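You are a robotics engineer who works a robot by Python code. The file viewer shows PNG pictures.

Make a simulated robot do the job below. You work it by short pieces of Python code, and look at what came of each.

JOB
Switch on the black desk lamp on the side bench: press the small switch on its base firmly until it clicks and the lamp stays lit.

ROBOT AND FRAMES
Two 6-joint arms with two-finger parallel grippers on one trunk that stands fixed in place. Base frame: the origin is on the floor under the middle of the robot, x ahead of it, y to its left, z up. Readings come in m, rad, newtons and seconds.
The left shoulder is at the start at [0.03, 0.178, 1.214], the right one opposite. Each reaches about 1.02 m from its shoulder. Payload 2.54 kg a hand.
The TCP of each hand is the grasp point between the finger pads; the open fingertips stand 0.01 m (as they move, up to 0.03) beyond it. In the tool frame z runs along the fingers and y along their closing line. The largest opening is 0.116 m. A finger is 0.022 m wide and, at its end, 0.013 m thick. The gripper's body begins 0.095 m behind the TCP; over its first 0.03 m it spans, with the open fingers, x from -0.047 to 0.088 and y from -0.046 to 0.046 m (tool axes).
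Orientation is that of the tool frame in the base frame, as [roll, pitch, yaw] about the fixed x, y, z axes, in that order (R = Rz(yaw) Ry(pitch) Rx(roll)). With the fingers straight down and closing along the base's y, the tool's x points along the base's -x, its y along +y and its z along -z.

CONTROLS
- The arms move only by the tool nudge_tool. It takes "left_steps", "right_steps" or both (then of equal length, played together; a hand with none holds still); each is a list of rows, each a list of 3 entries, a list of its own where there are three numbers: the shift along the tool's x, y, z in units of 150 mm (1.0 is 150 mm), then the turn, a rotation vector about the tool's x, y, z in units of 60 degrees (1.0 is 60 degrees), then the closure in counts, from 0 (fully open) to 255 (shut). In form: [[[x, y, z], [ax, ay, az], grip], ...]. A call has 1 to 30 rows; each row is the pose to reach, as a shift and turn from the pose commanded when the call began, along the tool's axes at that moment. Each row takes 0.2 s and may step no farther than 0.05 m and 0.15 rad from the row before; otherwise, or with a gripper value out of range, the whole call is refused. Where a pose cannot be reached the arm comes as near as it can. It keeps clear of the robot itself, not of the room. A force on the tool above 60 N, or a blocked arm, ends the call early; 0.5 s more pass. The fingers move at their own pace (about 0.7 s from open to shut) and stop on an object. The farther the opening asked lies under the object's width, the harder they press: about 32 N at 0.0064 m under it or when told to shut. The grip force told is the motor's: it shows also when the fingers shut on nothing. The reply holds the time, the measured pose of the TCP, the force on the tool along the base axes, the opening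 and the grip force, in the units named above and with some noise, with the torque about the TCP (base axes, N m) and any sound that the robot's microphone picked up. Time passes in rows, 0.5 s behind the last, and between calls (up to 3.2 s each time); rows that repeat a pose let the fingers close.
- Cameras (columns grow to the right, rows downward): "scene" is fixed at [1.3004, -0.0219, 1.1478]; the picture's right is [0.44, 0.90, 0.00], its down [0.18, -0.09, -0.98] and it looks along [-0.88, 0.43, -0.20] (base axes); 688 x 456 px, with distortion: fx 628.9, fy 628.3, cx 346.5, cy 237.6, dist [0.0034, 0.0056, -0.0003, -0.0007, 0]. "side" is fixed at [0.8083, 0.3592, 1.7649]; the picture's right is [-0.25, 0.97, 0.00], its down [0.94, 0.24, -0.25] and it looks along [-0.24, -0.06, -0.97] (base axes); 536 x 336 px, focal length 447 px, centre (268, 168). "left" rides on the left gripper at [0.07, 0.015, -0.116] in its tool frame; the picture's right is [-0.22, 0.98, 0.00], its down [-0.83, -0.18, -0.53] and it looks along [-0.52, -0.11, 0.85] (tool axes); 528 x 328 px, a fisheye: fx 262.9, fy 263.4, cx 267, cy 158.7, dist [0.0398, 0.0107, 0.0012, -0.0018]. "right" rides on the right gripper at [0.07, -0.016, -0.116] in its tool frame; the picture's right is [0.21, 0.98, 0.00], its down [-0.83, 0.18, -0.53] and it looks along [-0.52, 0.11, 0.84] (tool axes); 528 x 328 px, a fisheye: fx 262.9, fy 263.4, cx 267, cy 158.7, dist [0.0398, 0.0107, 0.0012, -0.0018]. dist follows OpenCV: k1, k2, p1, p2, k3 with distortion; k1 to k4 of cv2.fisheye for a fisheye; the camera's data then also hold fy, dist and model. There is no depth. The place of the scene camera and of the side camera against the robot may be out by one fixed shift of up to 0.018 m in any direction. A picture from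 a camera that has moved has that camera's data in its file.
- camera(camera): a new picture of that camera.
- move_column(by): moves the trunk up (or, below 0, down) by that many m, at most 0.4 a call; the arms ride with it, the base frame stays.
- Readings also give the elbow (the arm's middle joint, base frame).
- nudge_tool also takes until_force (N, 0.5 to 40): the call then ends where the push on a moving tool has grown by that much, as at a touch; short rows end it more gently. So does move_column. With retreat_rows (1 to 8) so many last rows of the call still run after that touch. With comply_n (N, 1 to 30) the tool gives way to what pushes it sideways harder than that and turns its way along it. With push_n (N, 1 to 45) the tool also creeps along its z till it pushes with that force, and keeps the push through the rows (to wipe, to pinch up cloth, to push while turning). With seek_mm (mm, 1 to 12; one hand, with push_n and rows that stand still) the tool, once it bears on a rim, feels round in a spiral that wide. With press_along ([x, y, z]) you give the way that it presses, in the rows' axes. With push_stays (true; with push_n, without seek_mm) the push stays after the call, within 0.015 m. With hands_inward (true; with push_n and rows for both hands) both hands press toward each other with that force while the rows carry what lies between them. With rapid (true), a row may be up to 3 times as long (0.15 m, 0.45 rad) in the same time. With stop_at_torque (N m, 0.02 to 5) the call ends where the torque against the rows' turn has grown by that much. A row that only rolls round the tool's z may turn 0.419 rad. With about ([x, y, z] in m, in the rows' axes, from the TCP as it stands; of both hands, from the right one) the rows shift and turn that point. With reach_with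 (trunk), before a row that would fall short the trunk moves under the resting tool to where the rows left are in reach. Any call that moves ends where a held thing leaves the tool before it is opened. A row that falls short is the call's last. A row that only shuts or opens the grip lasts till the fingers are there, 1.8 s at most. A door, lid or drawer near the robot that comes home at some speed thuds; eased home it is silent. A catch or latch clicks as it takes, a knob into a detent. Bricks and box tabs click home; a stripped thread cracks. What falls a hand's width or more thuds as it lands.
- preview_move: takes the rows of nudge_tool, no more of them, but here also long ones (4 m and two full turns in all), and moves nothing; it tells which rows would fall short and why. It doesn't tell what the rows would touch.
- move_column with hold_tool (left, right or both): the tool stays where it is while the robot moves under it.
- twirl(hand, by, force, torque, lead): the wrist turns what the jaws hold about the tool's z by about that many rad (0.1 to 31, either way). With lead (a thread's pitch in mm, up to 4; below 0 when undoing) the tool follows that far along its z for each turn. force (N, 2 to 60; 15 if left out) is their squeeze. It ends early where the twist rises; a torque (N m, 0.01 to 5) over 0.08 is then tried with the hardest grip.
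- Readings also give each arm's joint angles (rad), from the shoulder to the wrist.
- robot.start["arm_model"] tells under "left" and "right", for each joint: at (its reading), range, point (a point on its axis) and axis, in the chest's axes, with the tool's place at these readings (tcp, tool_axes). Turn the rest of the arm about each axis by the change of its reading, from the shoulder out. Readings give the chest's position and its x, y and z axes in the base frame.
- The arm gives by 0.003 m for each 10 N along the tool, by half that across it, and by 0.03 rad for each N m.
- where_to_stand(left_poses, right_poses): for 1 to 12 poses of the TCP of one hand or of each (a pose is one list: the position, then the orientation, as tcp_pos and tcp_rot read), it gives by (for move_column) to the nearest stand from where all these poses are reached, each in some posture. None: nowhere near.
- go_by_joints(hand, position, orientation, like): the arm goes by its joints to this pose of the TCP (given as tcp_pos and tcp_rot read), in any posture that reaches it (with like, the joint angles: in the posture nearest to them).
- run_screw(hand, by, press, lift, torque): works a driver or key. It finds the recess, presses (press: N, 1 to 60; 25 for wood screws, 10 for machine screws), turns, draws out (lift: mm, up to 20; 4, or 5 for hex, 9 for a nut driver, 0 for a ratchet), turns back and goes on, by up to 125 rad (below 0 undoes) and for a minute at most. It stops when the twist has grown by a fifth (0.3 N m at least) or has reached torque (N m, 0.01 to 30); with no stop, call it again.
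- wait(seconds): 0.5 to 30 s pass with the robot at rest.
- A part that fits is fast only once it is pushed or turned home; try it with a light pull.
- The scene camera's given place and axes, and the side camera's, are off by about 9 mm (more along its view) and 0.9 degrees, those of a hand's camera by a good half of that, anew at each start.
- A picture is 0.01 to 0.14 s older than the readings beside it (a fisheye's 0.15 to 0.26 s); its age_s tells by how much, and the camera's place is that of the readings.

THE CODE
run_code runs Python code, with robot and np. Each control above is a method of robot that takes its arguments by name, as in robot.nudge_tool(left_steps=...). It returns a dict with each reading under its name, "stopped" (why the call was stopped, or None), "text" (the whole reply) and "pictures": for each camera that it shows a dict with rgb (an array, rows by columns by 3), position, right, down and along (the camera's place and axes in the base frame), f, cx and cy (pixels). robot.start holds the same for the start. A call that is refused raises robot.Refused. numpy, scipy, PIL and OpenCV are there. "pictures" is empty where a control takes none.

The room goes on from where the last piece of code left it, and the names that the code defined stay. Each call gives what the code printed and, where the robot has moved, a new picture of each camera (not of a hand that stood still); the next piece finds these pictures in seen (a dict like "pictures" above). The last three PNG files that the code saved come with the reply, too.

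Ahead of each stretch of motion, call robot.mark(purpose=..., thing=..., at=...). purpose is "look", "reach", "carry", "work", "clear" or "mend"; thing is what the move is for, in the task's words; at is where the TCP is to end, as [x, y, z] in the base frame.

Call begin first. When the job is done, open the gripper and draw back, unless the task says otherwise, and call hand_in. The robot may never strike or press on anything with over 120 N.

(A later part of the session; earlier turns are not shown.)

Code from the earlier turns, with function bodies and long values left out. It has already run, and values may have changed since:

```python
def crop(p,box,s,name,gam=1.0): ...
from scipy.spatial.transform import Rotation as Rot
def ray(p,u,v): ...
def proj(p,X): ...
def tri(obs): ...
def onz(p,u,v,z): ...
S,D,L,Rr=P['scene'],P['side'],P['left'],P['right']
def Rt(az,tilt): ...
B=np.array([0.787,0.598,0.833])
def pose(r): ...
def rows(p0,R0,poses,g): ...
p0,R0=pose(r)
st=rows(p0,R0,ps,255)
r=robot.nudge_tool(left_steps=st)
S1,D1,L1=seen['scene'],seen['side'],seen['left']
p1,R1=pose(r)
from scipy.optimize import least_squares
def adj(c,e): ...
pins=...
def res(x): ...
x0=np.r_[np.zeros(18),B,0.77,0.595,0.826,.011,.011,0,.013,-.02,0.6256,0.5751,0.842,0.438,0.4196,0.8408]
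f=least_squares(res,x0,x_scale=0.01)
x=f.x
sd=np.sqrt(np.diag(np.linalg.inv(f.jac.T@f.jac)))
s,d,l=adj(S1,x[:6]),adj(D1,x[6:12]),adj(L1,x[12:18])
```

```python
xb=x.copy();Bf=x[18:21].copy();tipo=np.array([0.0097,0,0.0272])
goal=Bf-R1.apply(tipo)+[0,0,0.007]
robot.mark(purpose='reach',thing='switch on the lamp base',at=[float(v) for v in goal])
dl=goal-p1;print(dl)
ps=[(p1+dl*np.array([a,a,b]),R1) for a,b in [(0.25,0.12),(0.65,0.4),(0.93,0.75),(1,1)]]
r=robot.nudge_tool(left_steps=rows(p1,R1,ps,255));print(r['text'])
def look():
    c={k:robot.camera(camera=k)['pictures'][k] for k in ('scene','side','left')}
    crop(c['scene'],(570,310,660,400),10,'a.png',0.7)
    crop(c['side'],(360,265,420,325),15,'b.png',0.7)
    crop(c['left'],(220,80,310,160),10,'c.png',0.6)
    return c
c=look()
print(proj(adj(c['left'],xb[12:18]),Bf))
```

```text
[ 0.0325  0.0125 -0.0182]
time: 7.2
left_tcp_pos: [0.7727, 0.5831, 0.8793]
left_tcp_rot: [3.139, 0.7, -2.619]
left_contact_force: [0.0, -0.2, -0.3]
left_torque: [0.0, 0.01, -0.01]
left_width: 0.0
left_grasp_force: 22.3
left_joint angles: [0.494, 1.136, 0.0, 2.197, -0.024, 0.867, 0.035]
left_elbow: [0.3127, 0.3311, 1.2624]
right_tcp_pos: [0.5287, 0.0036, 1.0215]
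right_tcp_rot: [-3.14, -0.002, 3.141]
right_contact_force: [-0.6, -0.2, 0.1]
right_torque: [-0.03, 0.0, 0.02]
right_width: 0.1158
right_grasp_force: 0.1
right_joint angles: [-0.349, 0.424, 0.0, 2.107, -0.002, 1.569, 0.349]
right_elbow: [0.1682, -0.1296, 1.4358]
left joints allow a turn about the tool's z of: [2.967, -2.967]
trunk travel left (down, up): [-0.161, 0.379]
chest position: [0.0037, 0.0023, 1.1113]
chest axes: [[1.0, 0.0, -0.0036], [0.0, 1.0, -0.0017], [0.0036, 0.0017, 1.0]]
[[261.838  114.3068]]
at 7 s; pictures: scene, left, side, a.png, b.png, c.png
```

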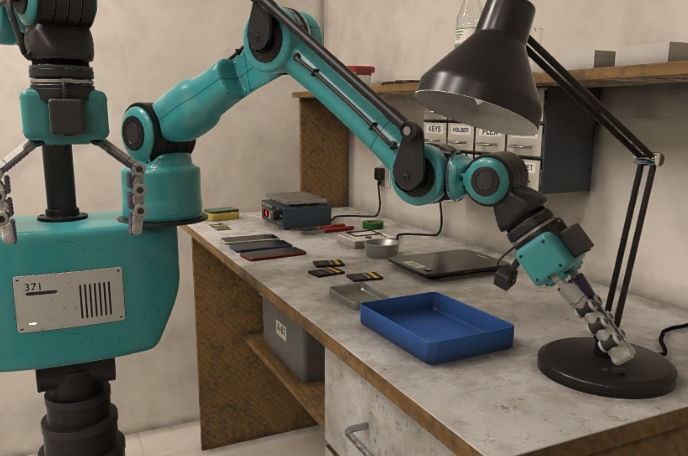

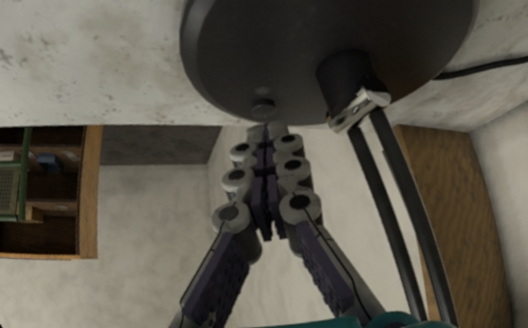

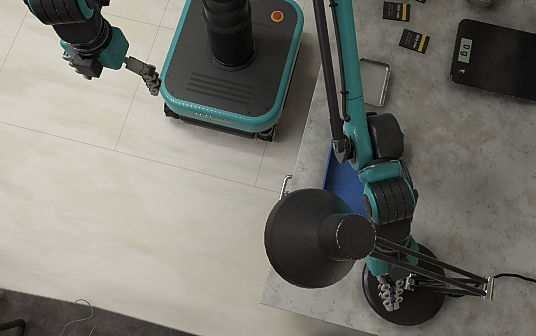

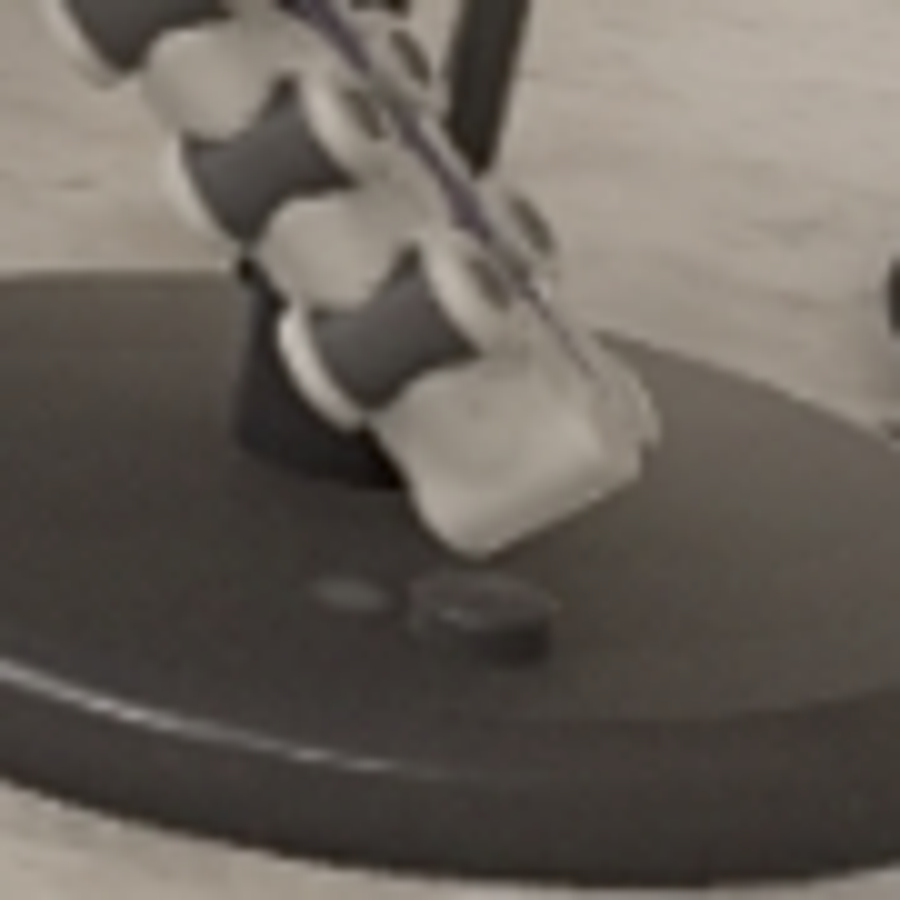

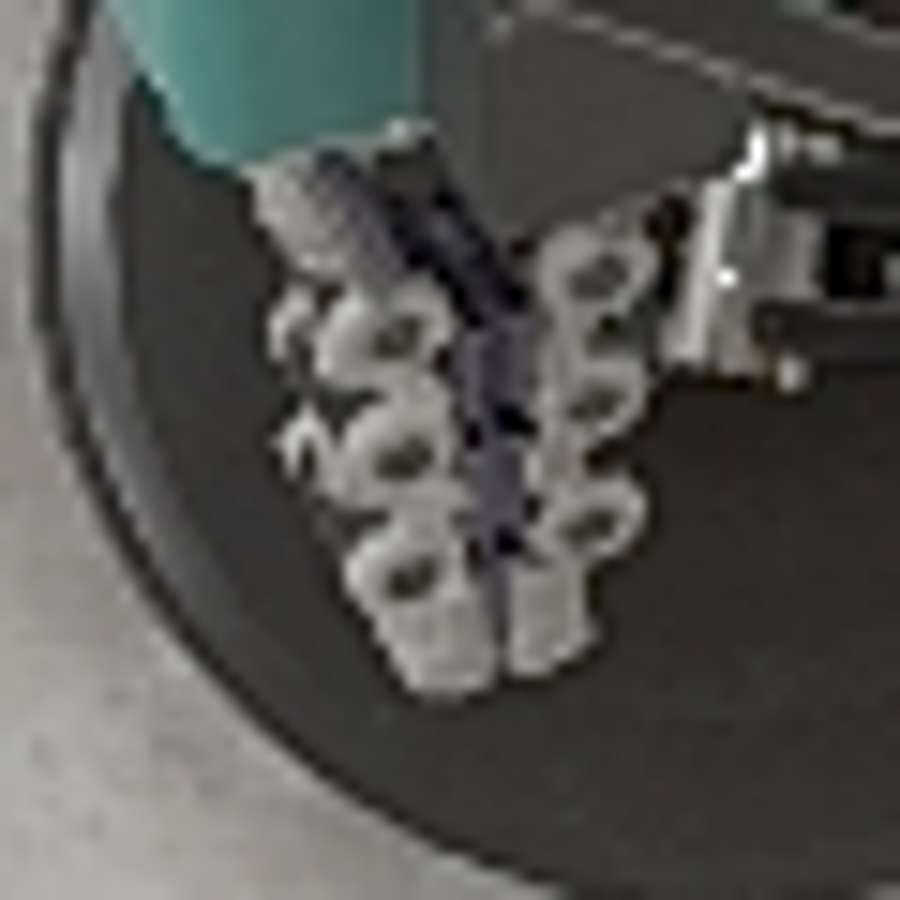

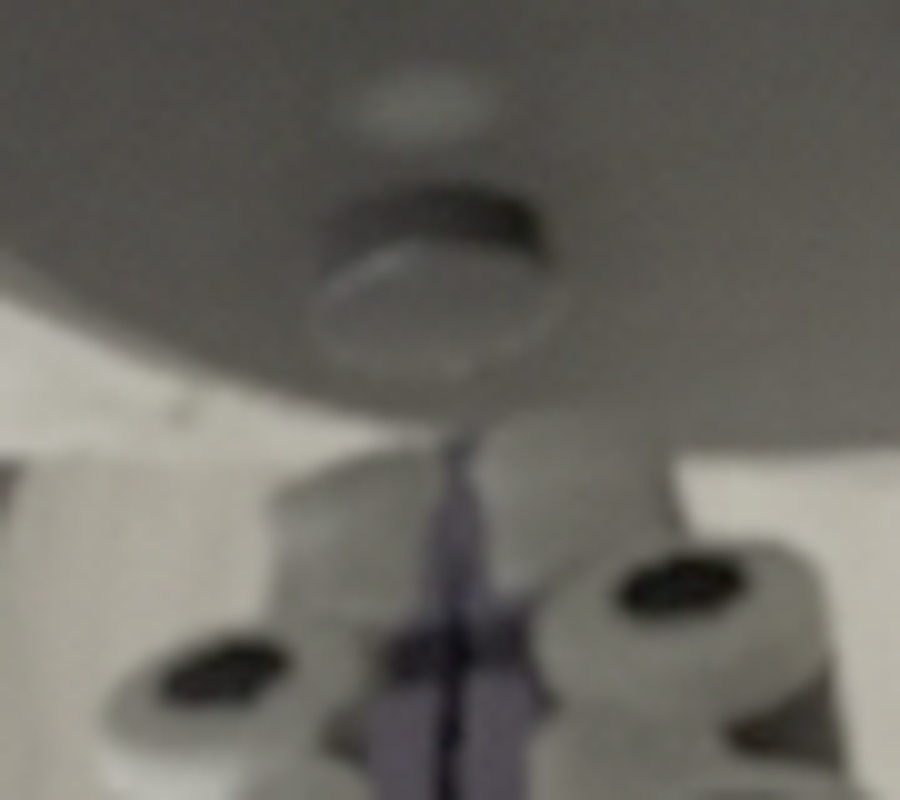

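```python
p2,R2=pose(r)
robot.mark(purpose='work',thing='switch on the lamp base',at=[float(v) for v in p2+[0,0,-0.011]])
ps=[(p2+[0,0,-z],R2) for z in (0.003,0.006,0.008,0.010,0.0115,0.013,0.0145,0.016,0.0175,0.019)]
r=robot.nudge_tool(left_steps=rows(p2,R2,ps,255),until_force=14);print(r['text'])
c=look()
```

```text
time: 9.5
left_tcp_pos: [0.7738, 0.5838, 0.8708]
left_tcp_rot: [3.139, 0.702, -2.622]
left_contact_force: [0.1, -0.6, 3.2]
left_torque: [0.04, -0.02, -0.02]
left_width: 0.0
left_grasp_force: 26.0
left_joint angles: [0.494, 1.154, 0.0, 2.213, -0.024, 0.866, 0.037]
left_elbow: [0.3141, 0.3309, 1.2581]
right_tcp_pos: [0.5285, 0.0037, 1.0215]
right_tcp_rot: [-3.14, -0.002, 3.141]
right_contact_force: [-0.2, -0.3, 0.4]
right_torque: [0.02, 0.01, 0.0]
right_width: 0.1158
right_grasp_force: 0.0
right_joint angles: [-0.351, 0.426, 0.0, 2.107, -0.002, 1.569, 0.351]
right_elbow: [0.1682, -0.1296, 1.4358]
left joints allow a turn about the tool's z of: [2.967, -2.967]
trunk travel left (down, up): [-0.162, 0.378]
chest position: [0.0032, 0.002, 1.1113]
chest axes: [[1.0, 0.0001, -0.0032], [-0.0001, 1.0, -0.0014], [0.0032, 0.0014, 1.0]]
heard: click
stopped in row 9 (left hand): the force on the tool changed by as much as was asked; the commanded pose now lies on the row's line, as far along as the tool got
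at 10 s; pictures: scene, left, side, a.png, b.png, c.png
```

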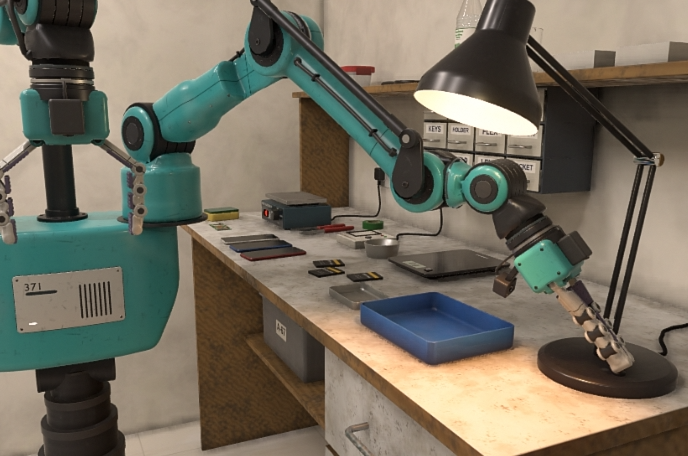

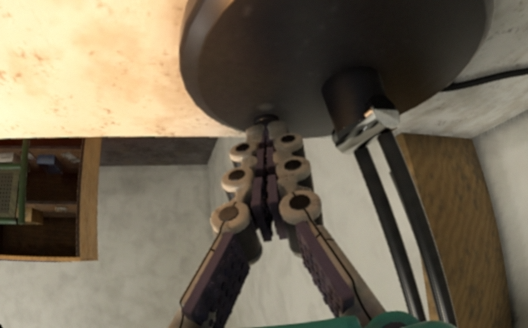

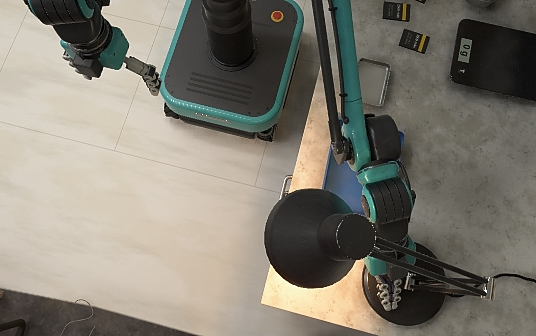

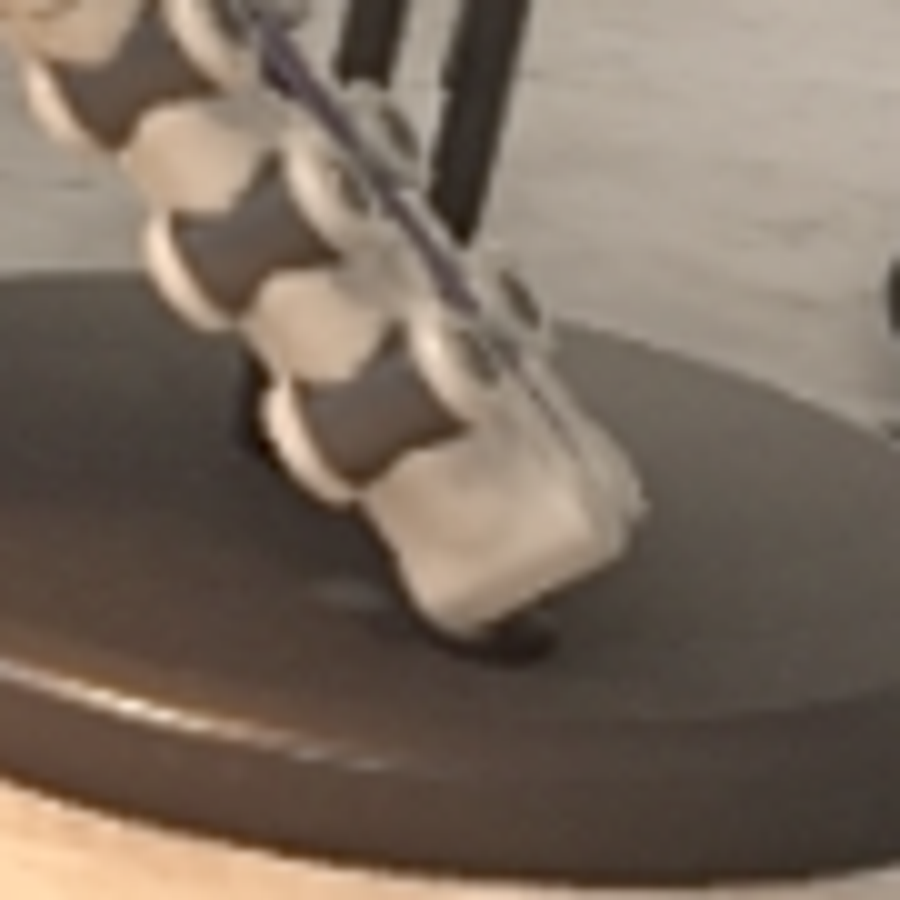

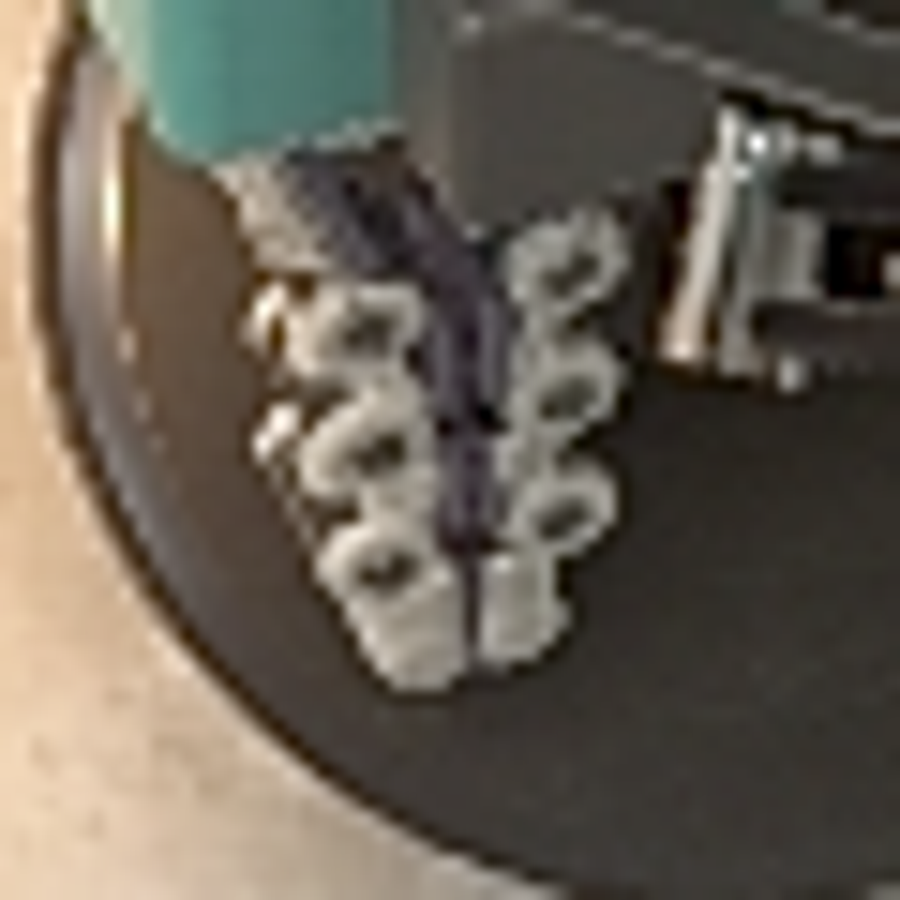

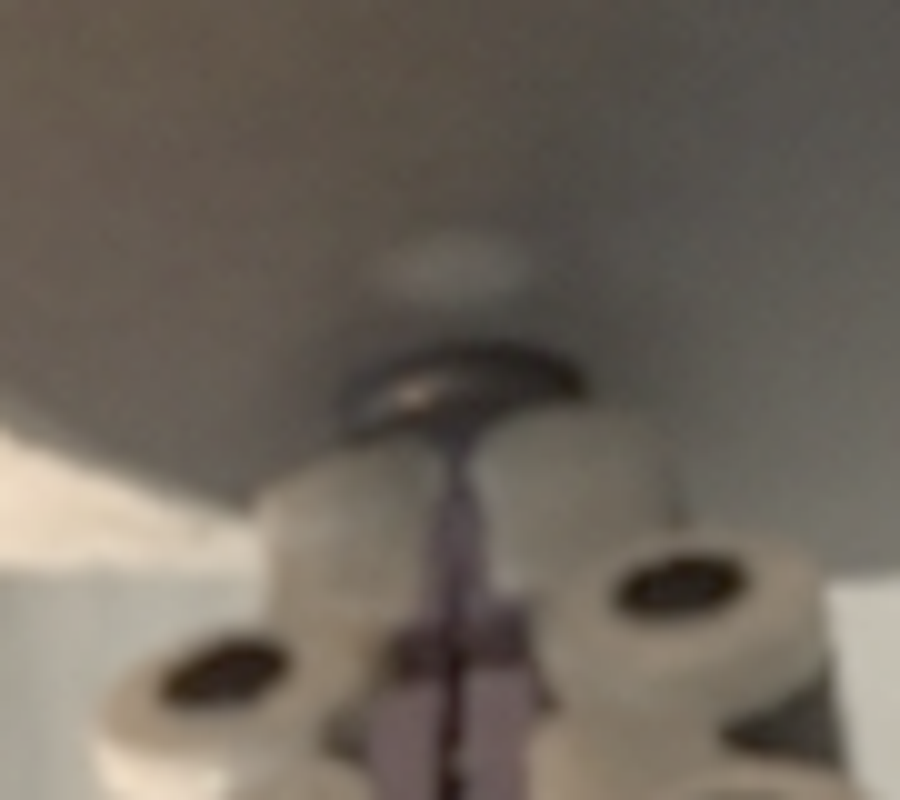

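```python
p3,R3=pose(r)
pts=[p3+[0,0,0.006],p3+[-0.008,-0.004,0.016],[0.741,0.570,0.897],[0.708,0.555,0.905],[0.670,0.538,0.914],[0.630,0.520,0.924],[0.592,0.504,0.934],[0.558,0.489,0.944],[0.532,0.478,0.952],[0.516,0.471,0.957],[0.510,0.468,0.959]]
fr=[0,0,0,0.08,0.18,0.29,0.39,0.48,0.55,0.59,0.6]
rv=(R3.inv()*R0).as_rotvec()
st=rows(p3,R3,[(np.array(p),R3*Rot.from_rotvec(rv*a)) for p,a in zip(pts,fr)],255)
for s_ in st[5:]: s_[2]=0
robot.mark(purpose='clear',thing='switch on the lamp base',at=pts[-1])
r=robot.nudge_tool(left_steps=st);print(r['text'])
```

```text
time: 12.3
left_tcp_pos: [0.5097, 0.4676, 0.9567]
left_tcp_rot: [3.098, 0.275, -2.94]
left_contact_force: [0.2, -0.4, -0.3]
left_torque: [0.0, -0.01, -0.02]
left_width: 0.1157
left_grasp_force: 0.0
left_joint angles: [0.569, 0.473, 0.0, 2.365, 0.059, 1.295, -0.37]
left_elbow: [0.1641, 0.2646, 1.4278]
right_tcp_pos: [0.5292, 0.0035, 1.0208]
right_tcp_rot: [-3.14, -0.002, 3.141]
right_contact_force: [1.3, -0.2, -0.8]
right_torque: [0.0, -0.03, 0.01]
right_width: 0.1158
right_grasp_force: 0.1
right_joint angles: [-0.349, 0.428, 0.0, 2.107, -0.002, 1.571, 0.351]
right_elbow: [0.169, -0.1293, 1.4356]
left joints allow a turn about the tool's z of: [2.618, -3.316]
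trunk travel left (down, up): [-0.162, 0.378]
chest position: [0.0036, 0.0007, 1.1124]
chest axes: [[1.0, 0.0, -0.0028], [0.0, 1.0, -0.0013], [0.0028, 0.0013, 1.0]]
at 12 s; pictures: scene, left, side
```

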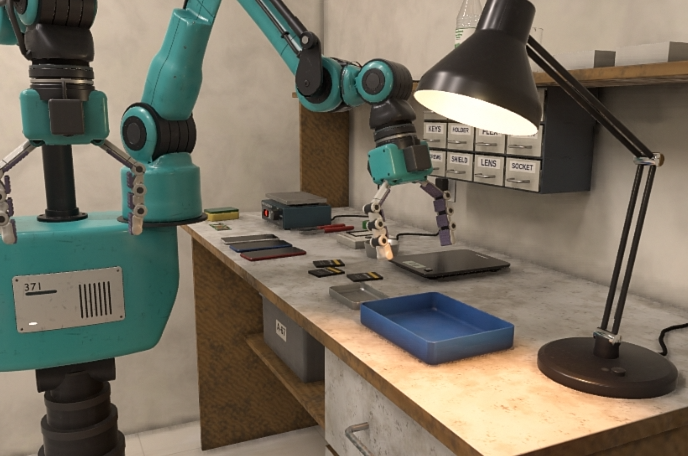

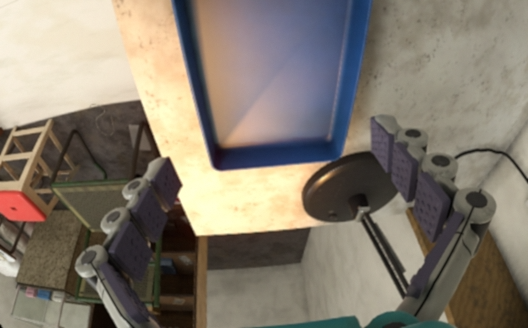

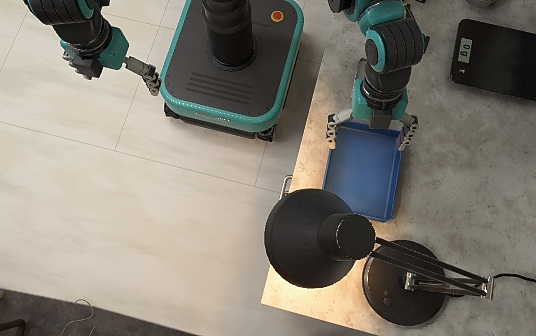

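Request:
hand_in()

```text
Handed in.
```

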